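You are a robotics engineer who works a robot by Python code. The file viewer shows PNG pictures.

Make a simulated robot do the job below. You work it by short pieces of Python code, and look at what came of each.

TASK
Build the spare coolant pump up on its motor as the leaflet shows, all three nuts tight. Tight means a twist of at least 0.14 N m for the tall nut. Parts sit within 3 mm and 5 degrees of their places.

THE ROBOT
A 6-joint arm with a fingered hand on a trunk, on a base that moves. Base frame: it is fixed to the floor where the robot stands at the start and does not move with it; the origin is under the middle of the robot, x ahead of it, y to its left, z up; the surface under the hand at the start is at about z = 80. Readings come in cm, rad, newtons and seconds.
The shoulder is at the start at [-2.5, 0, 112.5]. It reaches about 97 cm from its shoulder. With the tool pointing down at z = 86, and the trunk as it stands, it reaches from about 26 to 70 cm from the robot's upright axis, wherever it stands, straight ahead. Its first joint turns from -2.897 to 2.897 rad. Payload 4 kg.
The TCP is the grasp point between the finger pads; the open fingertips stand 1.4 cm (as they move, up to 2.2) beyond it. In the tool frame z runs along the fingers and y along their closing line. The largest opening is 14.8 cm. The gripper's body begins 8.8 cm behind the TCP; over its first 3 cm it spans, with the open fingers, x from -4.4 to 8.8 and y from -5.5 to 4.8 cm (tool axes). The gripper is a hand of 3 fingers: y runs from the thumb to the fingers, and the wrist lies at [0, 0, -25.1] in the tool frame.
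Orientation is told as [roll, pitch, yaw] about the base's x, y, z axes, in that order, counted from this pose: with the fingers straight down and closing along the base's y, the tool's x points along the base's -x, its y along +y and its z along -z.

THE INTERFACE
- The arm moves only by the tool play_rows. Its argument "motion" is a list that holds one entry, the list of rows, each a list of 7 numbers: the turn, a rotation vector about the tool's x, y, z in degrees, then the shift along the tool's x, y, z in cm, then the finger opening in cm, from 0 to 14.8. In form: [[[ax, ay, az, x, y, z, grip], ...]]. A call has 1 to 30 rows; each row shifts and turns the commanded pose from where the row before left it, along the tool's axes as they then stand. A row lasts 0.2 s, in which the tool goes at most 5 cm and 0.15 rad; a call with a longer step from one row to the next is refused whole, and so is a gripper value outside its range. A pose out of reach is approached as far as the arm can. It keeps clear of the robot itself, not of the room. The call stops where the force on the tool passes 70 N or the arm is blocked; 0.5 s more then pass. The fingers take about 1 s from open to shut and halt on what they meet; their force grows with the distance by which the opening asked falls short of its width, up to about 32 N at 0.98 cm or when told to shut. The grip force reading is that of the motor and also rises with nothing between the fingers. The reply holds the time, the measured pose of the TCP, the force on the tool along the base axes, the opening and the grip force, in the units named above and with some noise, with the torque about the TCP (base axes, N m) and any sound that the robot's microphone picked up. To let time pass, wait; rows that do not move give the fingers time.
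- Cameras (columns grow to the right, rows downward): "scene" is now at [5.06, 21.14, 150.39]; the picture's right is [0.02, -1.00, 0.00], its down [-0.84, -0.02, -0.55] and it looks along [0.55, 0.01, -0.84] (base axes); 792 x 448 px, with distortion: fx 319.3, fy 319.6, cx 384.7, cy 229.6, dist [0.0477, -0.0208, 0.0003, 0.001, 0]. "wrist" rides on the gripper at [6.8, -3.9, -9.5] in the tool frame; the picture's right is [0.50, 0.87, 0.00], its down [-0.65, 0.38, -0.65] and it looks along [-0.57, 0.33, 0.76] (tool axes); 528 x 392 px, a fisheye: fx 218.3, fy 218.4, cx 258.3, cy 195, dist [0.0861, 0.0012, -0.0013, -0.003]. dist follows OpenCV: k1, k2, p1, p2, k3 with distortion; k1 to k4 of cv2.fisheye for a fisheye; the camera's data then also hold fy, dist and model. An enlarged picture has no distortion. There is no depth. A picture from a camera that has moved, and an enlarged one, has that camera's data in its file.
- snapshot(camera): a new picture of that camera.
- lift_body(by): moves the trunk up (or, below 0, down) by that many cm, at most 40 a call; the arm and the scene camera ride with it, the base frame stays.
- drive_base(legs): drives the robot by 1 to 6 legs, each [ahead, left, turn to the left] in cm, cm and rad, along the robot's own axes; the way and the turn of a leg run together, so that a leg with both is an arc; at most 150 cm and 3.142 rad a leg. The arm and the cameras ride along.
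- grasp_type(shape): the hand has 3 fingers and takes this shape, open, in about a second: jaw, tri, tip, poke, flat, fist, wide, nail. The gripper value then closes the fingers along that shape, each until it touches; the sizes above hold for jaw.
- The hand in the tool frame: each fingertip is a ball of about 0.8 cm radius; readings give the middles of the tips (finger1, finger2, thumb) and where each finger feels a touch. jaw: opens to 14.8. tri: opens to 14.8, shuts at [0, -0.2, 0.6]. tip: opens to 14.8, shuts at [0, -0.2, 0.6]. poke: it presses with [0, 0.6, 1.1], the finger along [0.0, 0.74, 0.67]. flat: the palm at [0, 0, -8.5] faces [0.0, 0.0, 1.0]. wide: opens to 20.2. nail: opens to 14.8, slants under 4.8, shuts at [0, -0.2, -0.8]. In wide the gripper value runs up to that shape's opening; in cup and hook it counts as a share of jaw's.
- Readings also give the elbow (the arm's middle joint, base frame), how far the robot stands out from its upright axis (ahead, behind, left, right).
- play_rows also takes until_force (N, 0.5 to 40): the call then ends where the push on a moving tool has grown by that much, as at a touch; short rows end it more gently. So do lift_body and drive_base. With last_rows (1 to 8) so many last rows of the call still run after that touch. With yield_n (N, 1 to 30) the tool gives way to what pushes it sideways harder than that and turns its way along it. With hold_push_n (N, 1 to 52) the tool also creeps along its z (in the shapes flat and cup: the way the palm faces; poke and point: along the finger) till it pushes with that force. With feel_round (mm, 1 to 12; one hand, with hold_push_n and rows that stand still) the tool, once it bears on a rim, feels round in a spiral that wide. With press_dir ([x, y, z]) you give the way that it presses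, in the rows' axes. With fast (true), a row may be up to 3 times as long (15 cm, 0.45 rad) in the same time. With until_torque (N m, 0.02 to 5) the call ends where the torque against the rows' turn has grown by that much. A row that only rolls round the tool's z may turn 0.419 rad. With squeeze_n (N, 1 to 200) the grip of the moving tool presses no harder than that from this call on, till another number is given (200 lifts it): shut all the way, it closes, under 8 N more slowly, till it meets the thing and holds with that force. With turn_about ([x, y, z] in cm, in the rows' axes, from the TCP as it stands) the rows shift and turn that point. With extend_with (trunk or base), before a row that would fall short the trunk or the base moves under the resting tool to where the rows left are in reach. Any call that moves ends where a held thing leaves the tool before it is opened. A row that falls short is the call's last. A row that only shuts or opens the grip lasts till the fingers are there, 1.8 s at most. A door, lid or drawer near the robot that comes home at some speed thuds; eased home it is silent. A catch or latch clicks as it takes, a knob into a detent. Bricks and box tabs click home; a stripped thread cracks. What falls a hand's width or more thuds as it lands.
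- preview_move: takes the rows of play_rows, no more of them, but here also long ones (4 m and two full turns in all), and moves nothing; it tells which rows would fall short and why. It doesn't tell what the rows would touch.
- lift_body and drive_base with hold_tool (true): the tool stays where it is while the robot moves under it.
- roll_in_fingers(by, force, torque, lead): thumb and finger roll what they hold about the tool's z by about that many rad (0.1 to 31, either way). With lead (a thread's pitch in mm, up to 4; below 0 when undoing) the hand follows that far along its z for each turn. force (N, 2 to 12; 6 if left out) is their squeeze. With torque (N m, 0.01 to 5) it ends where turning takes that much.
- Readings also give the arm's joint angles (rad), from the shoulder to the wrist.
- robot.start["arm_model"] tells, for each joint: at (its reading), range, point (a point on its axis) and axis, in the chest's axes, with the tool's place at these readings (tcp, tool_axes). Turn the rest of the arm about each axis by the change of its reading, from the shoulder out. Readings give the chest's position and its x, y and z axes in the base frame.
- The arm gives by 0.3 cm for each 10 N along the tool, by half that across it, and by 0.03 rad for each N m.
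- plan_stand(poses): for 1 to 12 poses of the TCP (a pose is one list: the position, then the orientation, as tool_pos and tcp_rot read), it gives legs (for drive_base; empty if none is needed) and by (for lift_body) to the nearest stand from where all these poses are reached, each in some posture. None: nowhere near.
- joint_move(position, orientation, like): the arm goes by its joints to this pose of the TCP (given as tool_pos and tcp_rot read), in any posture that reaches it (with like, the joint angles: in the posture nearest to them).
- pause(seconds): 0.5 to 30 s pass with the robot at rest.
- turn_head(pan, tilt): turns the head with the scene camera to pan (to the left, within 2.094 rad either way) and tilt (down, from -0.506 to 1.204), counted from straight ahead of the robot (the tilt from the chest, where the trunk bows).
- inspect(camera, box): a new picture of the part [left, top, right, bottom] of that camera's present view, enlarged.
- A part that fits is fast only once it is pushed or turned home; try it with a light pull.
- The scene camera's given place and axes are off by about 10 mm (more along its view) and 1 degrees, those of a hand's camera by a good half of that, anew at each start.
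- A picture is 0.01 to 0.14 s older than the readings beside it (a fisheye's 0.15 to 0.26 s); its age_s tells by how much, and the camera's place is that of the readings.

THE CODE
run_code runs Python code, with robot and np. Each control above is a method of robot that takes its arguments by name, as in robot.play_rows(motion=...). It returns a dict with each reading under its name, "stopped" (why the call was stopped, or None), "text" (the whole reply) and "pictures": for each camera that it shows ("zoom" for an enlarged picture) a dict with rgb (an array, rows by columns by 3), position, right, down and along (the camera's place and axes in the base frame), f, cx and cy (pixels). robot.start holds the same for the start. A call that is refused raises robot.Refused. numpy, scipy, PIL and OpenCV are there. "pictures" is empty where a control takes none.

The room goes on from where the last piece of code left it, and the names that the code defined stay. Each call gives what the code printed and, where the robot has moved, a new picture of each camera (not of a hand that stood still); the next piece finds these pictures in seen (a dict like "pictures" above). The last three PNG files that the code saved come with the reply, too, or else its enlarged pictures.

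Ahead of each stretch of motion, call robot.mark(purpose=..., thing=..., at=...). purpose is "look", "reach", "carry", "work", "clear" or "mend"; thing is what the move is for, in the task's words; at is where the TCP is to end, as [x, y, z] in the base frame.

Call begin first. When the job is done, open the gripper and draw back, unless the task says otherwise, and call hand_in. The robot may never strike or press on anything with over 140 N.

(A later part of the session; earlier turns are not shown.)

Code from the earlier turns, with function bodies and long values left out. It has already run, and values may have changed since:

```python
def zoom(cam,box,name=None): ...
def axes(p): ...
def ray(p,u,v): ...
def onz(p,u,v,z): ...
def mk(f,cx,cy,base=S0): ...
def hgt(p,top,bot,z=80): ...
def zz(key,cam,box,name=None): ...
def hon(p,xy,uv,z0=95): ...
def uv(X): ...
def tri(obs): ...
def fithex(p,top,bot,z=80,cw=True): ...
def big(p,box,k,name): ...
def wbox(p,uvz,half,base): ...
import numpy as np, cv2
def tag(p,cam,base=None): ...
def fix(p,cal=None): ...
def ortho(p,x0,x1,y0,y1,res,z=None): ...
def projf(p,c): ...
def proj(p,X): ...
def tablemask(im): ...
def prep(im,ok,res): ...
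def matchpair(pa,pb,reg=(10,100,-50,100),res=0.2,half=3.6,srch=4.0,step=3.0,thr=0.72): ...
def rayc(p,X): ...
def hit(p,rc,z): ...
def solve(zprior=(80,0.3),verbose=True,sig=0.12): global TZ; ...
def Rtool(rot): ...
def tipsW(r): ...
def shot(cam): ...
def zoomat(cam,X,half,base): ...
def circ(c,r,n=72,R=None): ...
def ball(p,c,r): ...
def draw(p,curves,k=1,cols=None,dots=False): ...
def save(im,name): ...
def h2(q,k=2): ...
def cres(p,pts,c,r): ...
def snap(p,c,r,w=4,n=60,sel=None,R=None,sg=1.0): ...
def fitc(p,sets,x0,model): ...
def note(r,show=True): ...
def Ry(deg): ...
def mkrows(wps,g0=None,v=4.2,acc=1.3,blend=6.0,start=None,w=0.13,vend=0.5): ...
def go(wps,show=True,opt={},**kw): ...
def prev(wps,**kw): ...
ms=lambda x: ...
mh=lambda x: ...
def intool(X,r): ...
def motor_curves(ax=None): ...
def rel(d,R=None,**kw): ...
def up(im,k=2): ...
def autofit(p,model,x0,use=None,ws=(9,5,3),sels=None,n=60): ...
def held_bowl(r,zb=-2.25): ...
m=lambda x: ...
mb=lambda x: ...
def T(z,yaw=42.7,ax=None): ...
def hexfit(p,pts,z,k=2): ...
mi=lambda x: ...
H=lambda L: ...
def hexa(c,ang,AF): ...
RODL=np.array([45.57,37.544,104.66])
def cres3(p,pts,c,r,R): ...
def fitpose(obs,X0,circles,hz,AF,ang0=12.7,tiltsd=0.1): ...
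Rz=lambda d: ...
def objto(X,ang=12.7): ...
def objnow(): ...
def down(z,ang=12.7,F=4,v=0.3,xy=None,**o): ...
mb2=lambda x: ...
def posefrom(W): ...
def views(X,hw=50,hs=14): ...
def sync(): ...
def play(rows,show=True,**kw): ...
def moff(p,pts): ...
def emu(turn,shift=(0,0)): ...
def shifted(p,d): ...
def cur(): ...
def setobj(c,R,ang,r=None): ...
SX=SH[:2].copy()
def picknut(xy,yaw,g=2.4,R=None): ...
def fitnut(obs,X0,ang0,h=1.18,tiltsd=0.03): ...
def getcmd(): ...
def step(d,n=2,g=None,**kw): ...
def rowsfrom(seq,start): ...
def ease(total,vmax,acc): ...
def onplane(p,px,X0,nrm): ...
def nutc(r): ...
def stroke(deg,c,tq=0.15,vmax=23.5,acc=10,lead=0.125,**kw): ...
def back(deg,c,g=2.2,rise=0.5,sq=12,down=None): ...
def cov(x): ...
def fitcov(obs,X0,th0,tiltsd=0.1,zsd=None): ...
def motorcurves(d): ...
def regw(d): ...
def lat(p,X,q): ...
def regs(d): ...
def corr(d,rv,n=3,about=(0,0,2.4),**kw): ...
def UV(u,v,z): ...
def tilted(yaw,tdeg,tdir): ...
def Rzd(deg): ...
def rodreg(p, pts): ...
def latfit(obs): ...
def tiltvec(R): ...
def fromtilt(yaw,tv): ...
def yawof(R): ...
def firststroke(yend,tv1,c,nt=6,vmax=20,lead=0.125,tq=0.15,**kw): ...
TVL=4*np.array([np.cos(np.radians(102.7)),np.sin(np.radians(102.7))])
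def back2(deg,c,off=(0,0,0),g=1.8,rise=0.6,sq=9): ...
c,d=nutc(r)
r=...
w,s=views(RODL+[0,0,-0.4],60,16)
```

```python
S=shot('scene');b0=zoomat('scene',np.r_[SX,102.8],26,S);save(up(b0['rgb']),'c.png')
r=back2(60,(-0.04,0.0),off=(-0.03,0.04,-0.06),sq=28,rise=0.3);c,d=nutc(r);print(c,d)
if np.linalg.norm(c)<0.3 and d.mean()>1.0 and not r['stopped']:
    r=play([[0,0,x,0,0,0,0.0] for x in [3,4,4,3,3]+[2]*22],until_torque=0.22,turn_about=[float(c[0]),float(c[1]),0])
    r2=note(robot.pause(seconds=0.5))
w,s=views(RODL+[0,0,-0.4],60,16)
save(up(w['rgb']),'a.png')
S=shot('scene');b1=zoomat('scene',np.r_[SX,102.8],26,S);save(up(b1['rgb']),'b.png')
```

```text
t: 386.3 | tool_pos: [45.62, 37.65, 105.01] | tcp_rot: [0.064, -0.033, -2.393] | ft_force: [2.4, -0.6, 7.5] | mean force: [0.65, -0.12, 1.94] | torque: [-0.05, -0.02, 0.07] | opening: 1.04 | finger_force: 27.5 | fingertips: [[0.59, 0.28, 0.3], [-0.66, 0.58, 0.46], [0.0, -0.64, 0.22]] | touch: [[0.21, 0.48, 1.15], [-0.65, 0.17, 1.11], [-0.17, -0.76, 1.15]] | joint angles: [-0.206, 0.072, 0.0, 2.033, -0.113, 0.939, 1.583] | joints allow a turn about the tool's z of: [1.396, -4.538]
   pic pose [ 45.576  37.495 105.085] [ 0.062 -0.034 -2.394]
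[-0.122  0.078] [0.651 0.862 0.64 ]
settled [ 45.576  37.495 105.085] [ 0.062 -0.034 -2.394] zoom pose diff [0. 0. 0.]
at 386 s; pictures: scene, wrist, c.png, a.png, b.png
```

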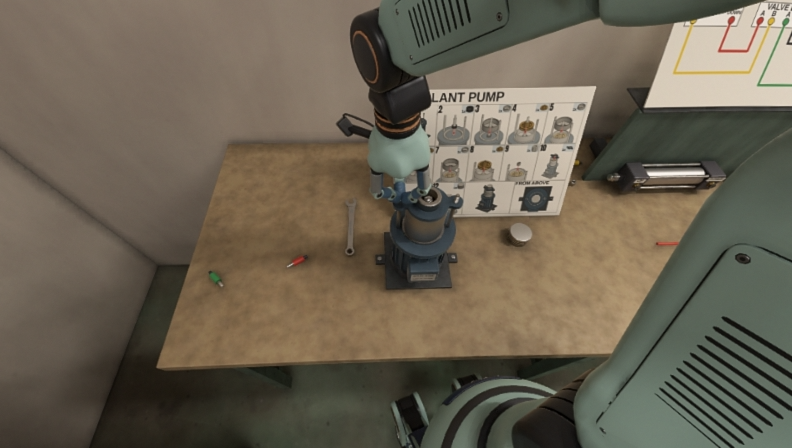

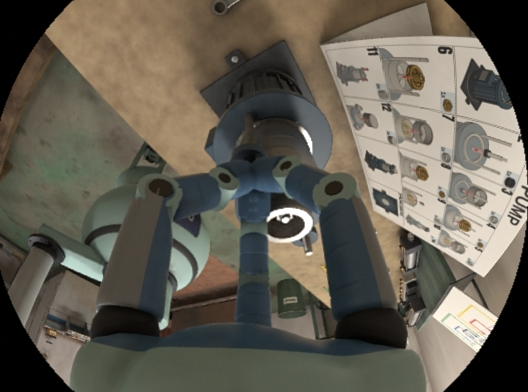

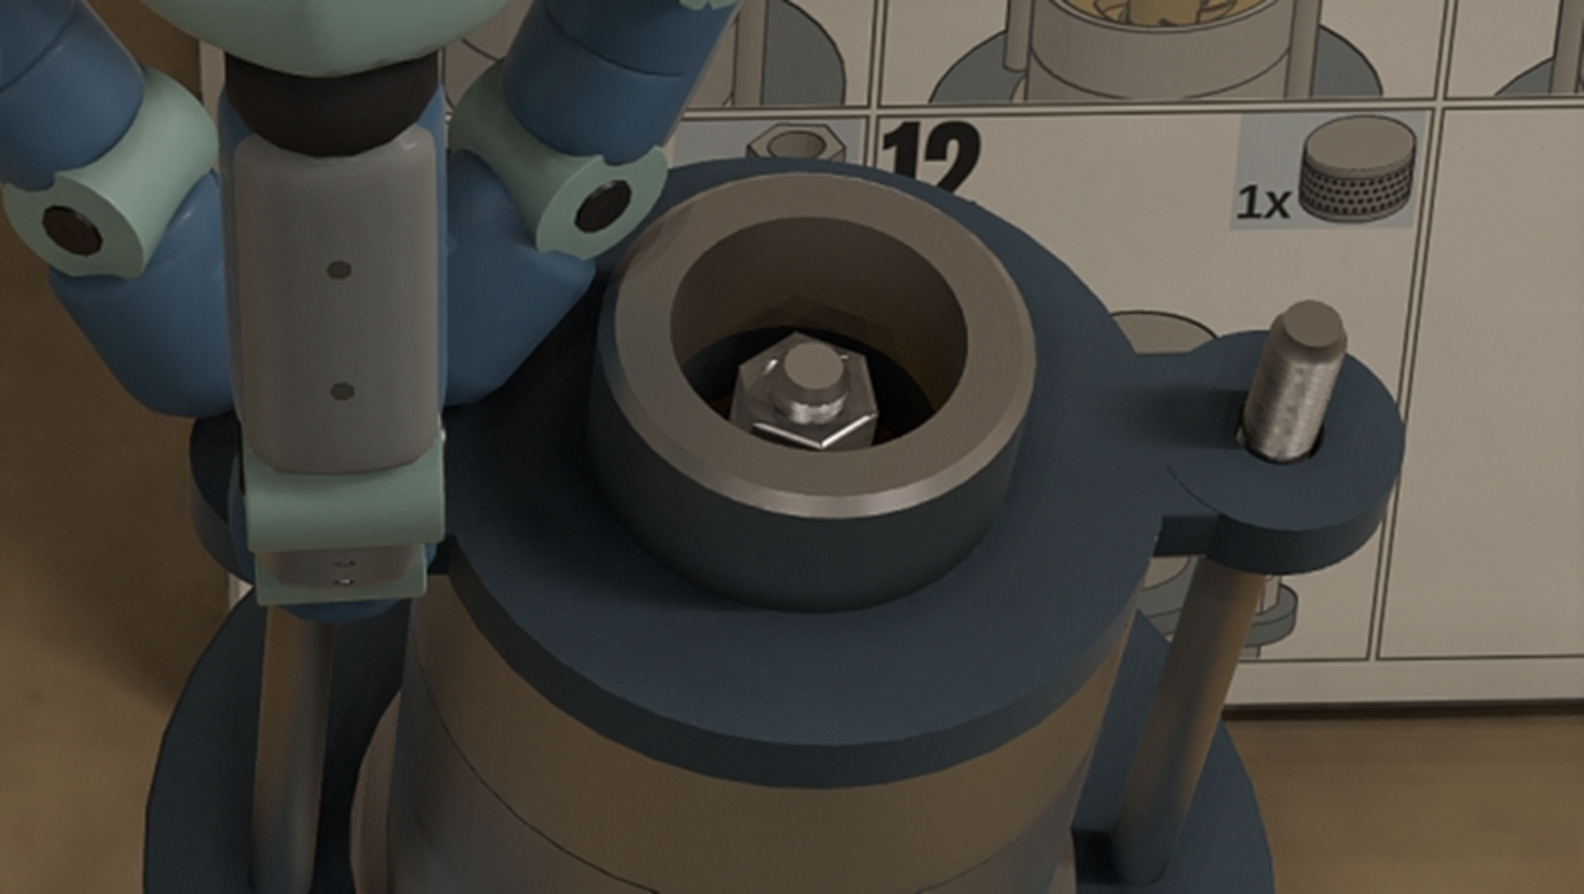

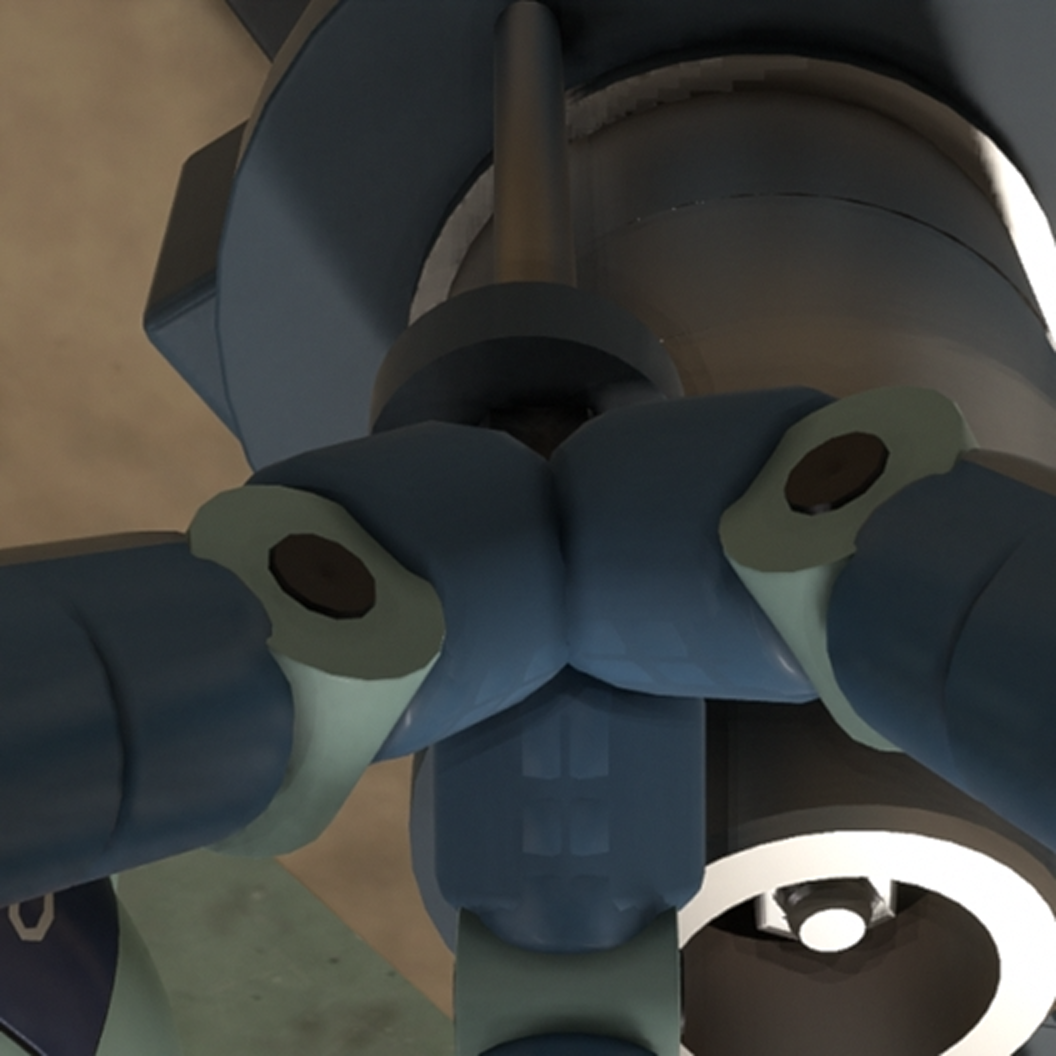

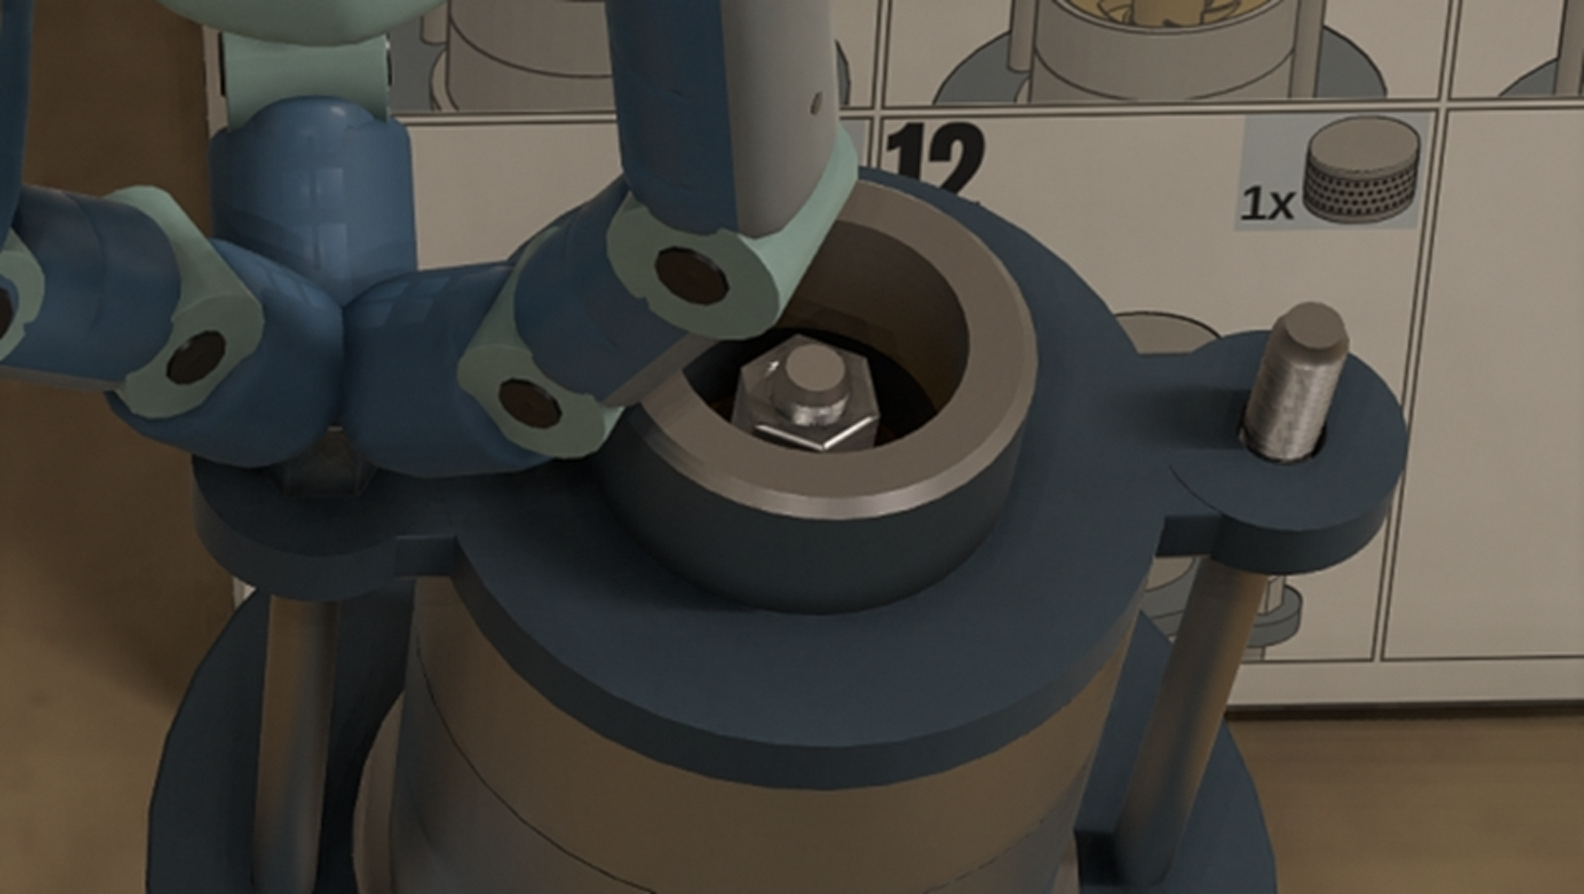

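```python
robot.mark(purpose='mend',thing='second tall nut',at=[float(RODL[0]),float(RODL[1]),104.48])
p0,R0=getcmd();y0=yawof(R0);print(y0,tiltvec(R0))
R1=fromtilt(y0-6,TVL*0.2);piv=p0+R0@[0,0,0.58];p1=piv-R1@[0,0,0.58];p1[2]=104.5
Rm=fromtilt(y0-3,TVL*0.6)
seq=[(p0,R0,1.75),((p0+p1)/2,Rm,1.75),(p1,R1,1.75),(p1,R1,1.75),(p1,R1,0.0),(p1,R1,0.0)]
r=play(rowsfrom(seq,(p0,R0)),squeeze_n=10);print(nutc(r))
w,s=views(RODL+[0,0,-0.4],50,14)
save(up(w['rgb']),'a.png');save(up(s['rgb']),'b.png')
```

```text
cmd [ 45.544  37.609 104.8  ] [ 0.061 -0.035 -2.395] meas-cmd [ 0.032 -0.114  0.285] rms 0.025
-137.17608487877575 [-0.891  3.902]
t: 389.4 | tool_pos: [45.45, 37.47, 104.36] | tcp_rot: [0.015, -0.01, -2.497] | ft_force: [0.7, -0.3, 0.0] | mean force: [0.2, -0.49, 0.42] | torque: [0.0, 0.04, 0.0] | opening: 1.05 | finger_force: 10.0 | fingertips: [[0.95, 0.57, 0.49], [-0.92, 0.56, 0.49], [-0.02, -0.97, 0.45]] | touch: [[0.65, 0.26, 0.49], [-0.52, 0.27, 0.42], [-0.02, -0.6, 0.54]] | joint angles: [-0.173, 0.066, 0.0, 2.059, -0.049, 0.895, 1.616] | joints allow a turn about the tool's z of: [1.396, -4.538]
   pic pose [ 45.542  37.479 104.391] [ 0.015 -0.008 -2.497]
(array([0.018, 0.081]), array([1.108, 1.077, 0.97 ]))
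settled [ 45.542  37.479 104.391] [ 0.015 -0.008 -2.497] zoom pose diff [0. 0. 0.]
at 389 s; pictures: scene, wrist, a.png, b.png
```

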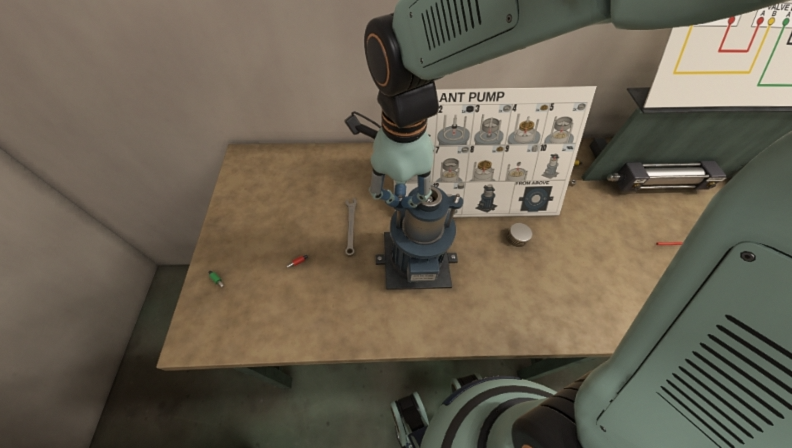

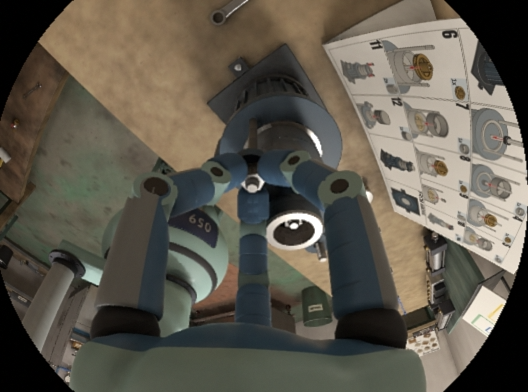

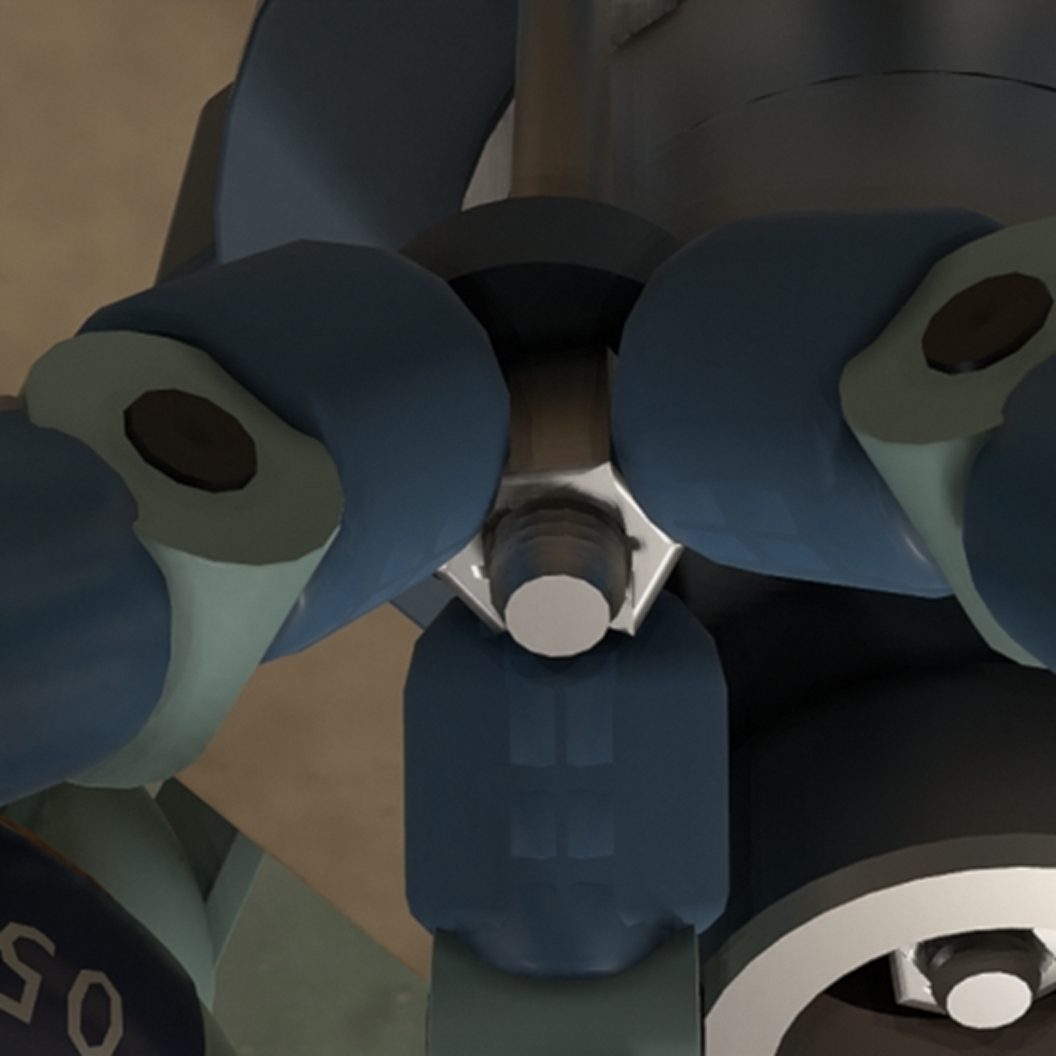

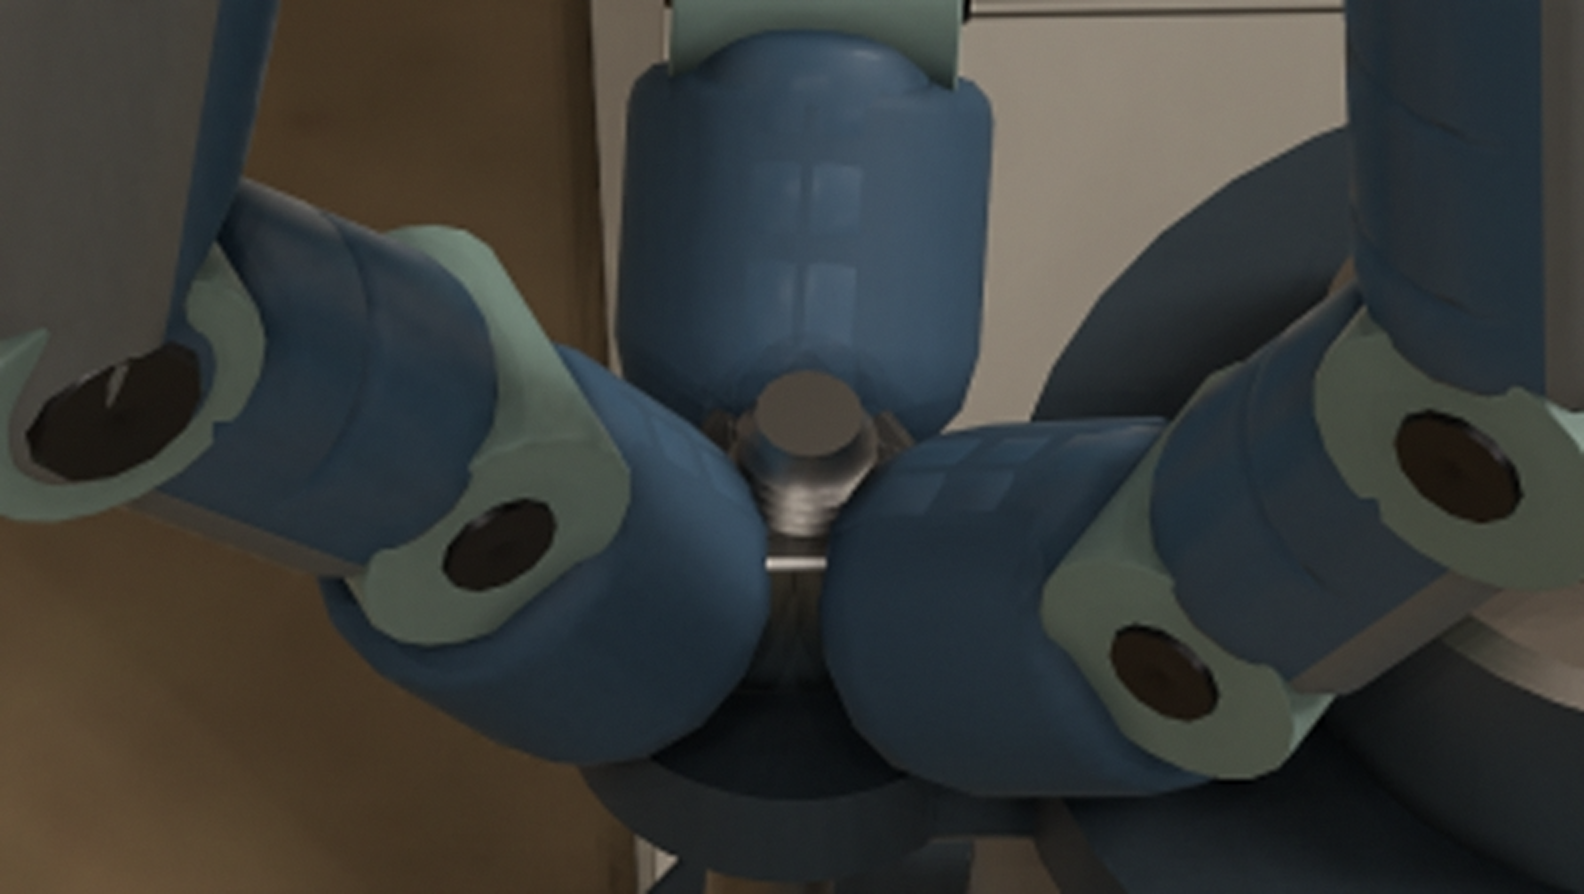

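```python
robot.mark(purpose='work',thing='second tall nut',at=[float(RODL[0]),float(RODL[1]),104.4])
r=play([[0,0,x,0,0,0,0.0] for x in [0,3,3,3,3,3]+[2]*20],until_torque=0.22,squeeze_n=23)
r2=note(robot.pause(seconds=0.5));print(nutc(r2))
w,s=views(RODL+[0,0,-0.4],50,14)
save(up(w['rgb']),'a.png')
S=shot('scene');b1=zoomat('scene',np.r_[SX,102.8],26,S);save(up(b1['rgb']),'b.png')
```

```text
t: 394.9 | tool_pos: [45.58, 37.64, 104.41] | tcp_rot: [0.019, 0.009, 2.831] | ft_force: [3.4, -3.4, -0.1] | torque: [-0.05, 0.01, 0.1] | opening: 1.0 | finger_force: 22.7 | fingertips: [[0.93, 0.47, 0.39], [-0.84, 0.41, 0.4], [0.01, -0.88, 0.39]] | touch: [[0.65, 0.39, 0.46], [-0.59, 0.29, 0.43], [-0.02, -0.61, 0.43]] | joint angles: [-0.175, 0.068, 0.0, 2.059, -0.049, 0.894, 2.573] | joints allow a turn about the tool's z of: [0.349, -5.585]
   pic pose [ 45.539  37.508 104.386] [0.016 0.007 2.831]
t: 395.4 | tool_pos: [45.57, 37.64, 104.41] | tcp_rot: [0.019, 0.009, 2.829] | ft_force: [2.3, -3.0, 0.0] | mean force: [2.89, -2.81, 0.04] | torque: [-0.02, 0.03, 0.1] | opening: 1.01 | finger_force: 22.8 | fingertips: [[0.93, 0.47, 0.39], [-0.78, 0.42, 0.41], [0.01, -0.88, 0.39]] | touch: [[0.63, 0.38, 0.39], [-0.62, 0.25, 0.39], [0.04, -0.61, 0.33]] | joint angles: [-0.175, 0.068, 0.0, 2.059, -0.049, 0.894, 2.574]
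(array([0.089, 0.055]), array([1.04 , 0.885, 0.88 ]))
settled [ 45.528  37.509 104.376] [0.017 0.008 2.83 ] zoom pose diff [0. 0. 0.]
at 395 s; pictures: scene, wrist, a.png, b.png
```

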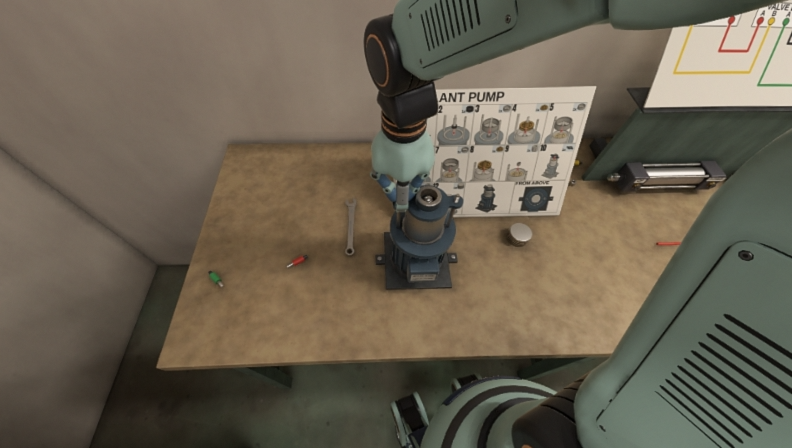

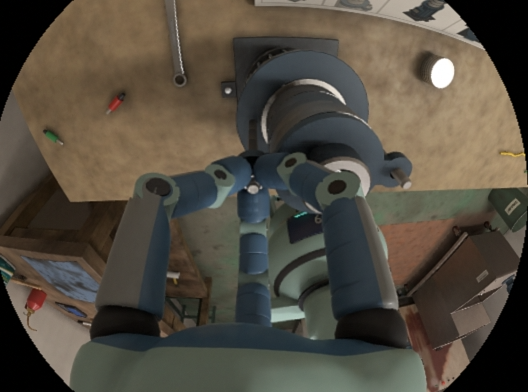

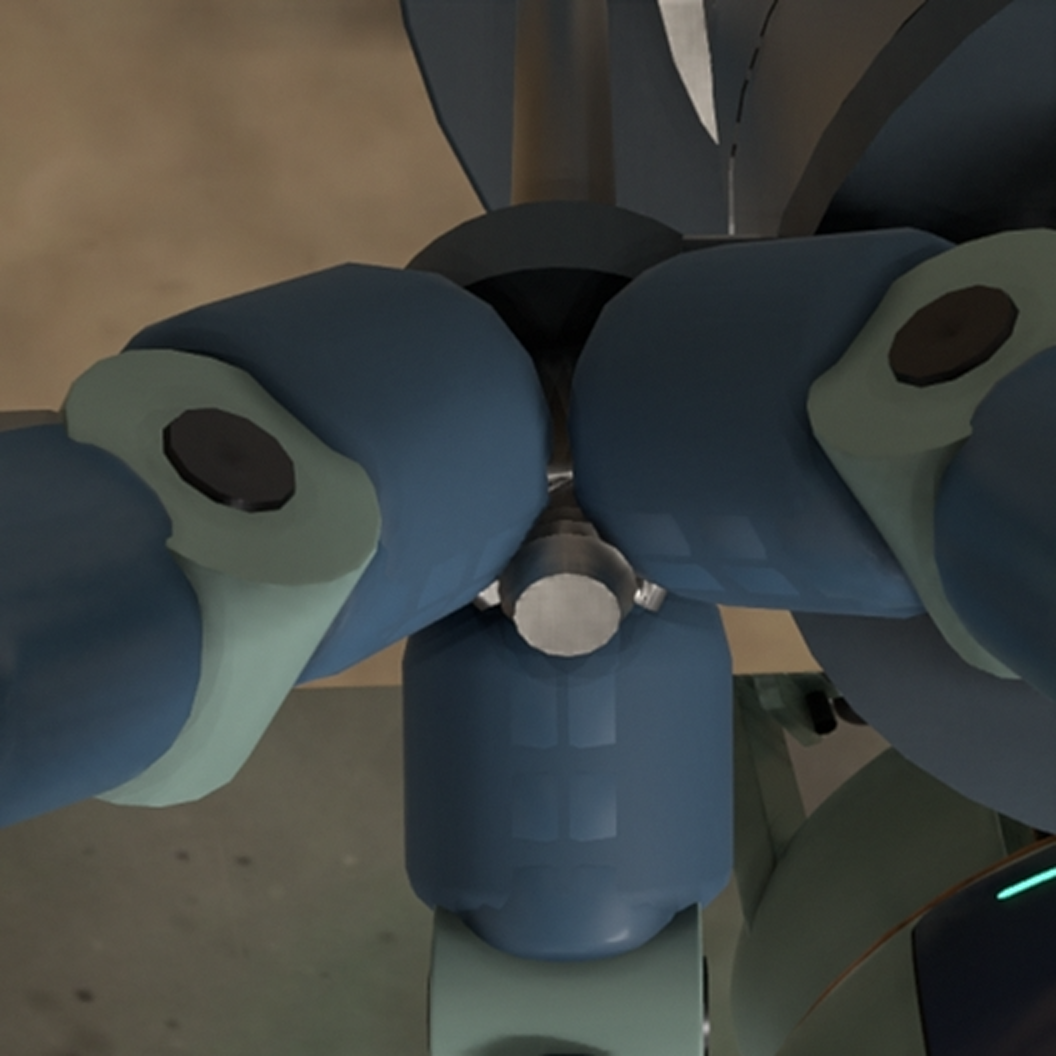

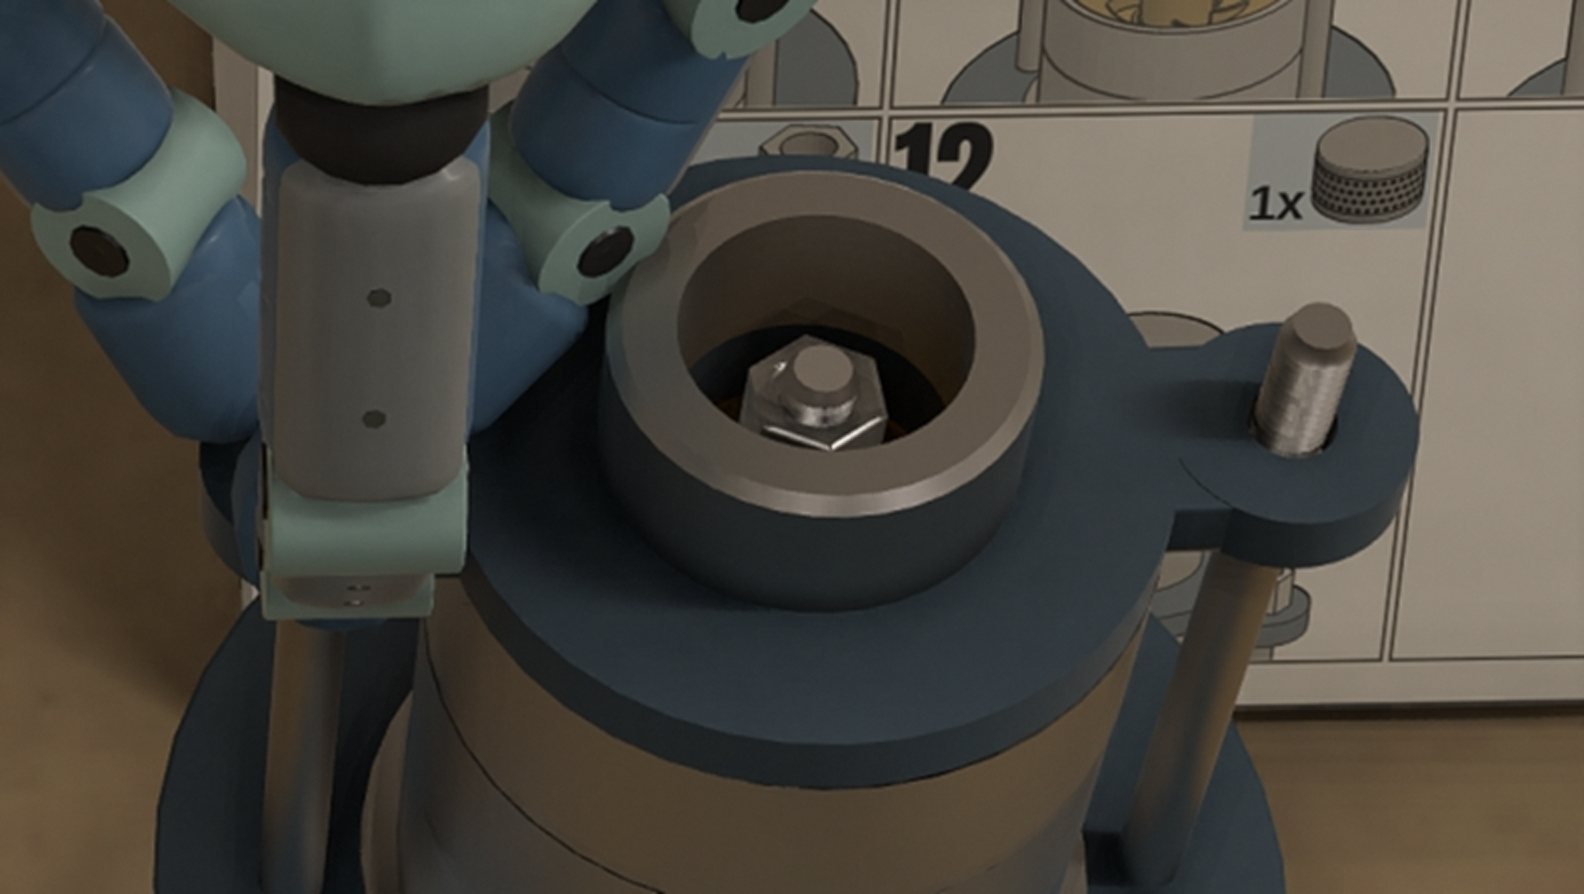

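```python
robot.mark(purpose='mend',thing='second tall nut',at=[float(RODL[0]),float(RODL[1]),104.4])
r=play([[0,0,-x,0,0,0,0.0] for x in [4,6,6,6,6]])
S=shot('scene');b1=zoomat('scene',np.r_[SX,102.8],26,S);save(up(b1['rgb']),'a.png')
r=play([[0,0,-x,0,0,0,0.0] for x in [4,6,6,4]])
S=shot('scene');b1=zoomat('scene',np.r_[SX,102.8],26,S);save(up(b1['rgb']),'b.png')
w,s=views(RODL+[0,0,-0.4],50,14);save(up(w['rgb']),'c.png')
```

```text
t: 396.9 | tool_pos: [45.74, 37.61, 104.31] | tcp_rot: [0.013, 0.0, -2.968] | ft_force: [1.3, -1.9, -0.5] | torque: [-0.04, 0.05, -0.03] | opening: 1.02 | finger_force: 23.1 | fingertips: [[0.5, 0.83, 0.42], [-1.22, 0.12, 0.53], [0.01, -0.88, 0.39]] | touch: [[0.37, 0.54, 0.47], [-0.79, 0.13, 0.65], [-0.04, -0.58, 0.42]] | joint angles: [-0.171, 0.068, 0.0, 2.059, -0.045, 0.887, 2.086] | joints allow a turn about the tool's z of: [0.873, -5.061]
   pic pose [ 45.728  37.505 104.321] [ 0.013  0.003 -2.968]
t: 398.4 | tool_pos: [45.55, 37.57, 104.3] | tcp_rot: [0.018, -0.003, -2.62] | ft_force: [-2.1, -1.7, -0.3] | torque: [0.01, -0.03, -0.05] | opening: 1.0 | finger_force: 23.3 | fingertips: [[0.92, 0.39, 0.52], [-0.79, 0.61, 0.41], [0.01, -0.88, 0.39]] | touch: [[0.54, 0.23, 0.56], [-0.53, 0.41, 0.46], [0.04, -0.55, 0.42]] | joint angles: [-0.173, 0.065, 0.0, 2.063, -0.051, 0.89, 1.742] | joints allow a turn about the tool's z of: [1.222, -4.712]
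   pic pose [ 45.61   37.355 104.324] [ 0.017 -0.003 -2.62 ]
settled [ 45.61   37.355 104.324] [ 0.017 -0.003 -2.62 ] zoom pose diff [0. 0. 0.]
at 398 s; pictures: scene, wrist, a.png, b.png, c.png
```

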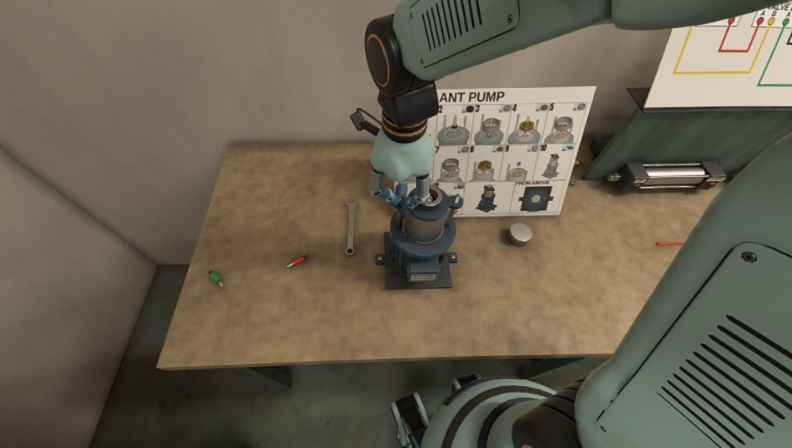

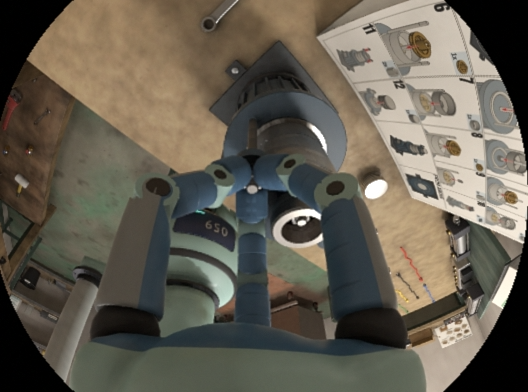

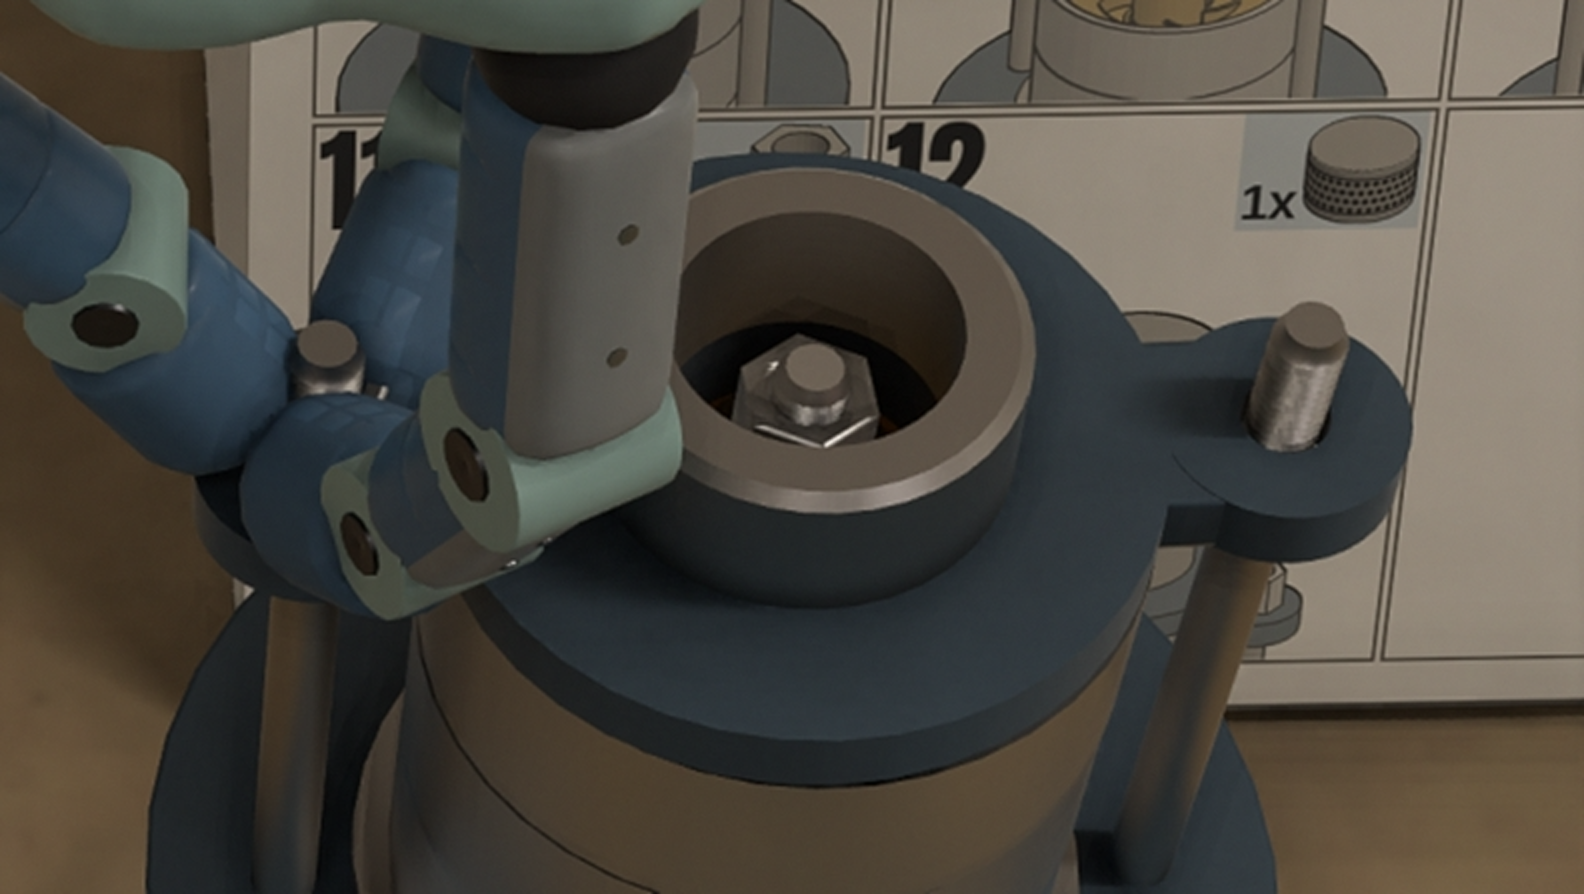

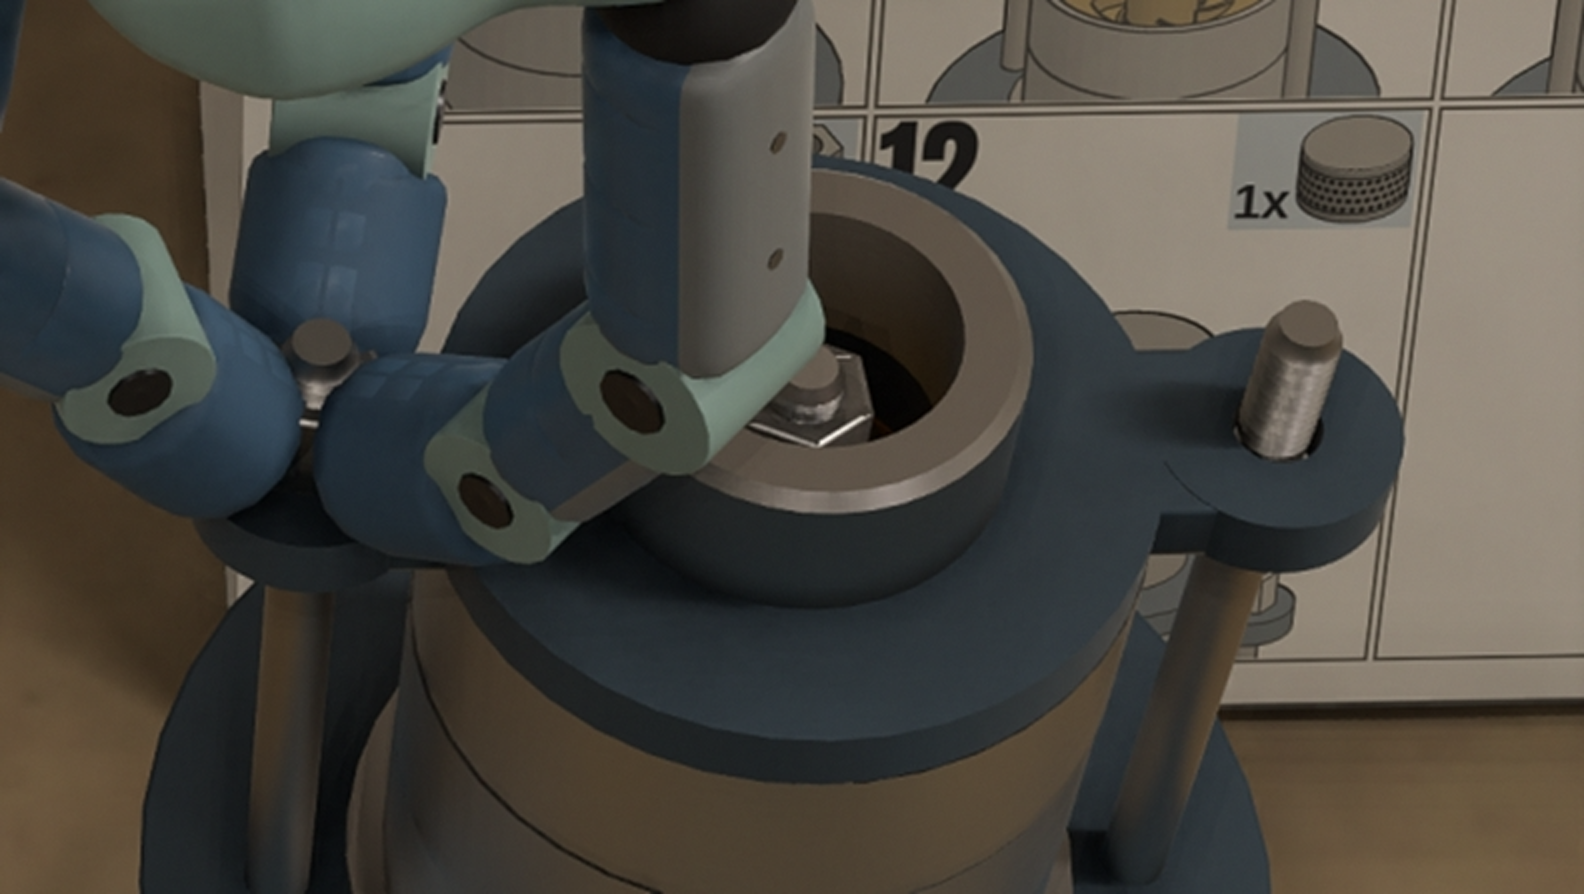

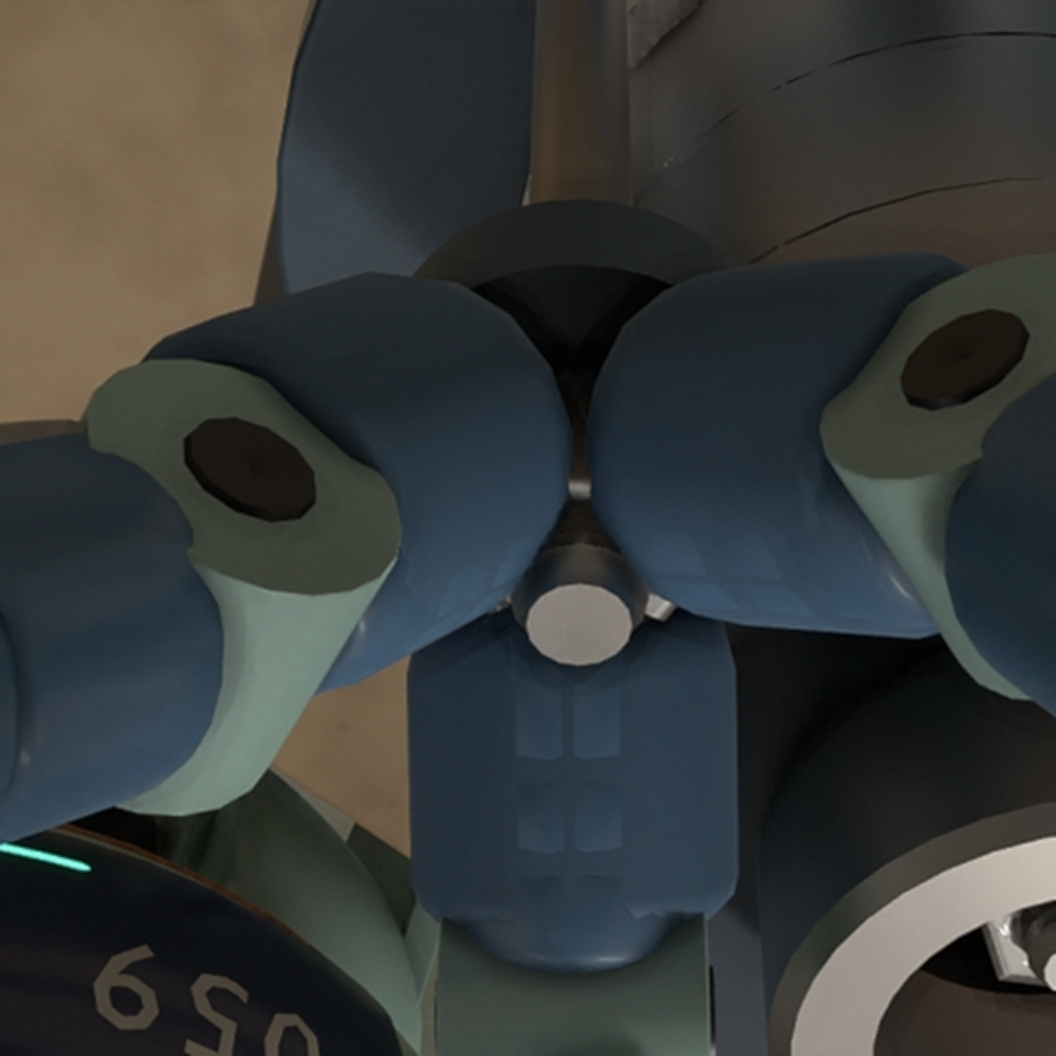

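```python
NC=np.array([77.85,-5.80])
S=shot('scene');z1=fix(zoomat('scene',np.r_[NC,88.],60,S));z2=fix(zoomat('scene',np.r_[NC,81.],16,S))
redge=np.array([UV(64.4+0.551*(z-80),-15.5,z) for z in np.linspace(80,106.5,20)])
bedge=np.array([UV(76.1,-25.4,80),UV(77.4,-25.7,102.3)])
save(draw(z1,[redge,bedge,circ(UV(73.4,-28.9,84.55),0.5)],k=2),'a.png');save(draw(z2,[hexa(np.r_[NC,81.18],13,1.31)],k=2),'b.png')
W=shot('wrist');z3=fix(zoomat('wrist',UV(76,-25,90),50,W));save(draw(z3,[redge,bedge],k=2),'c.png')
```

```text
at 398 s; pictures: a.png, b.png, c.png
```

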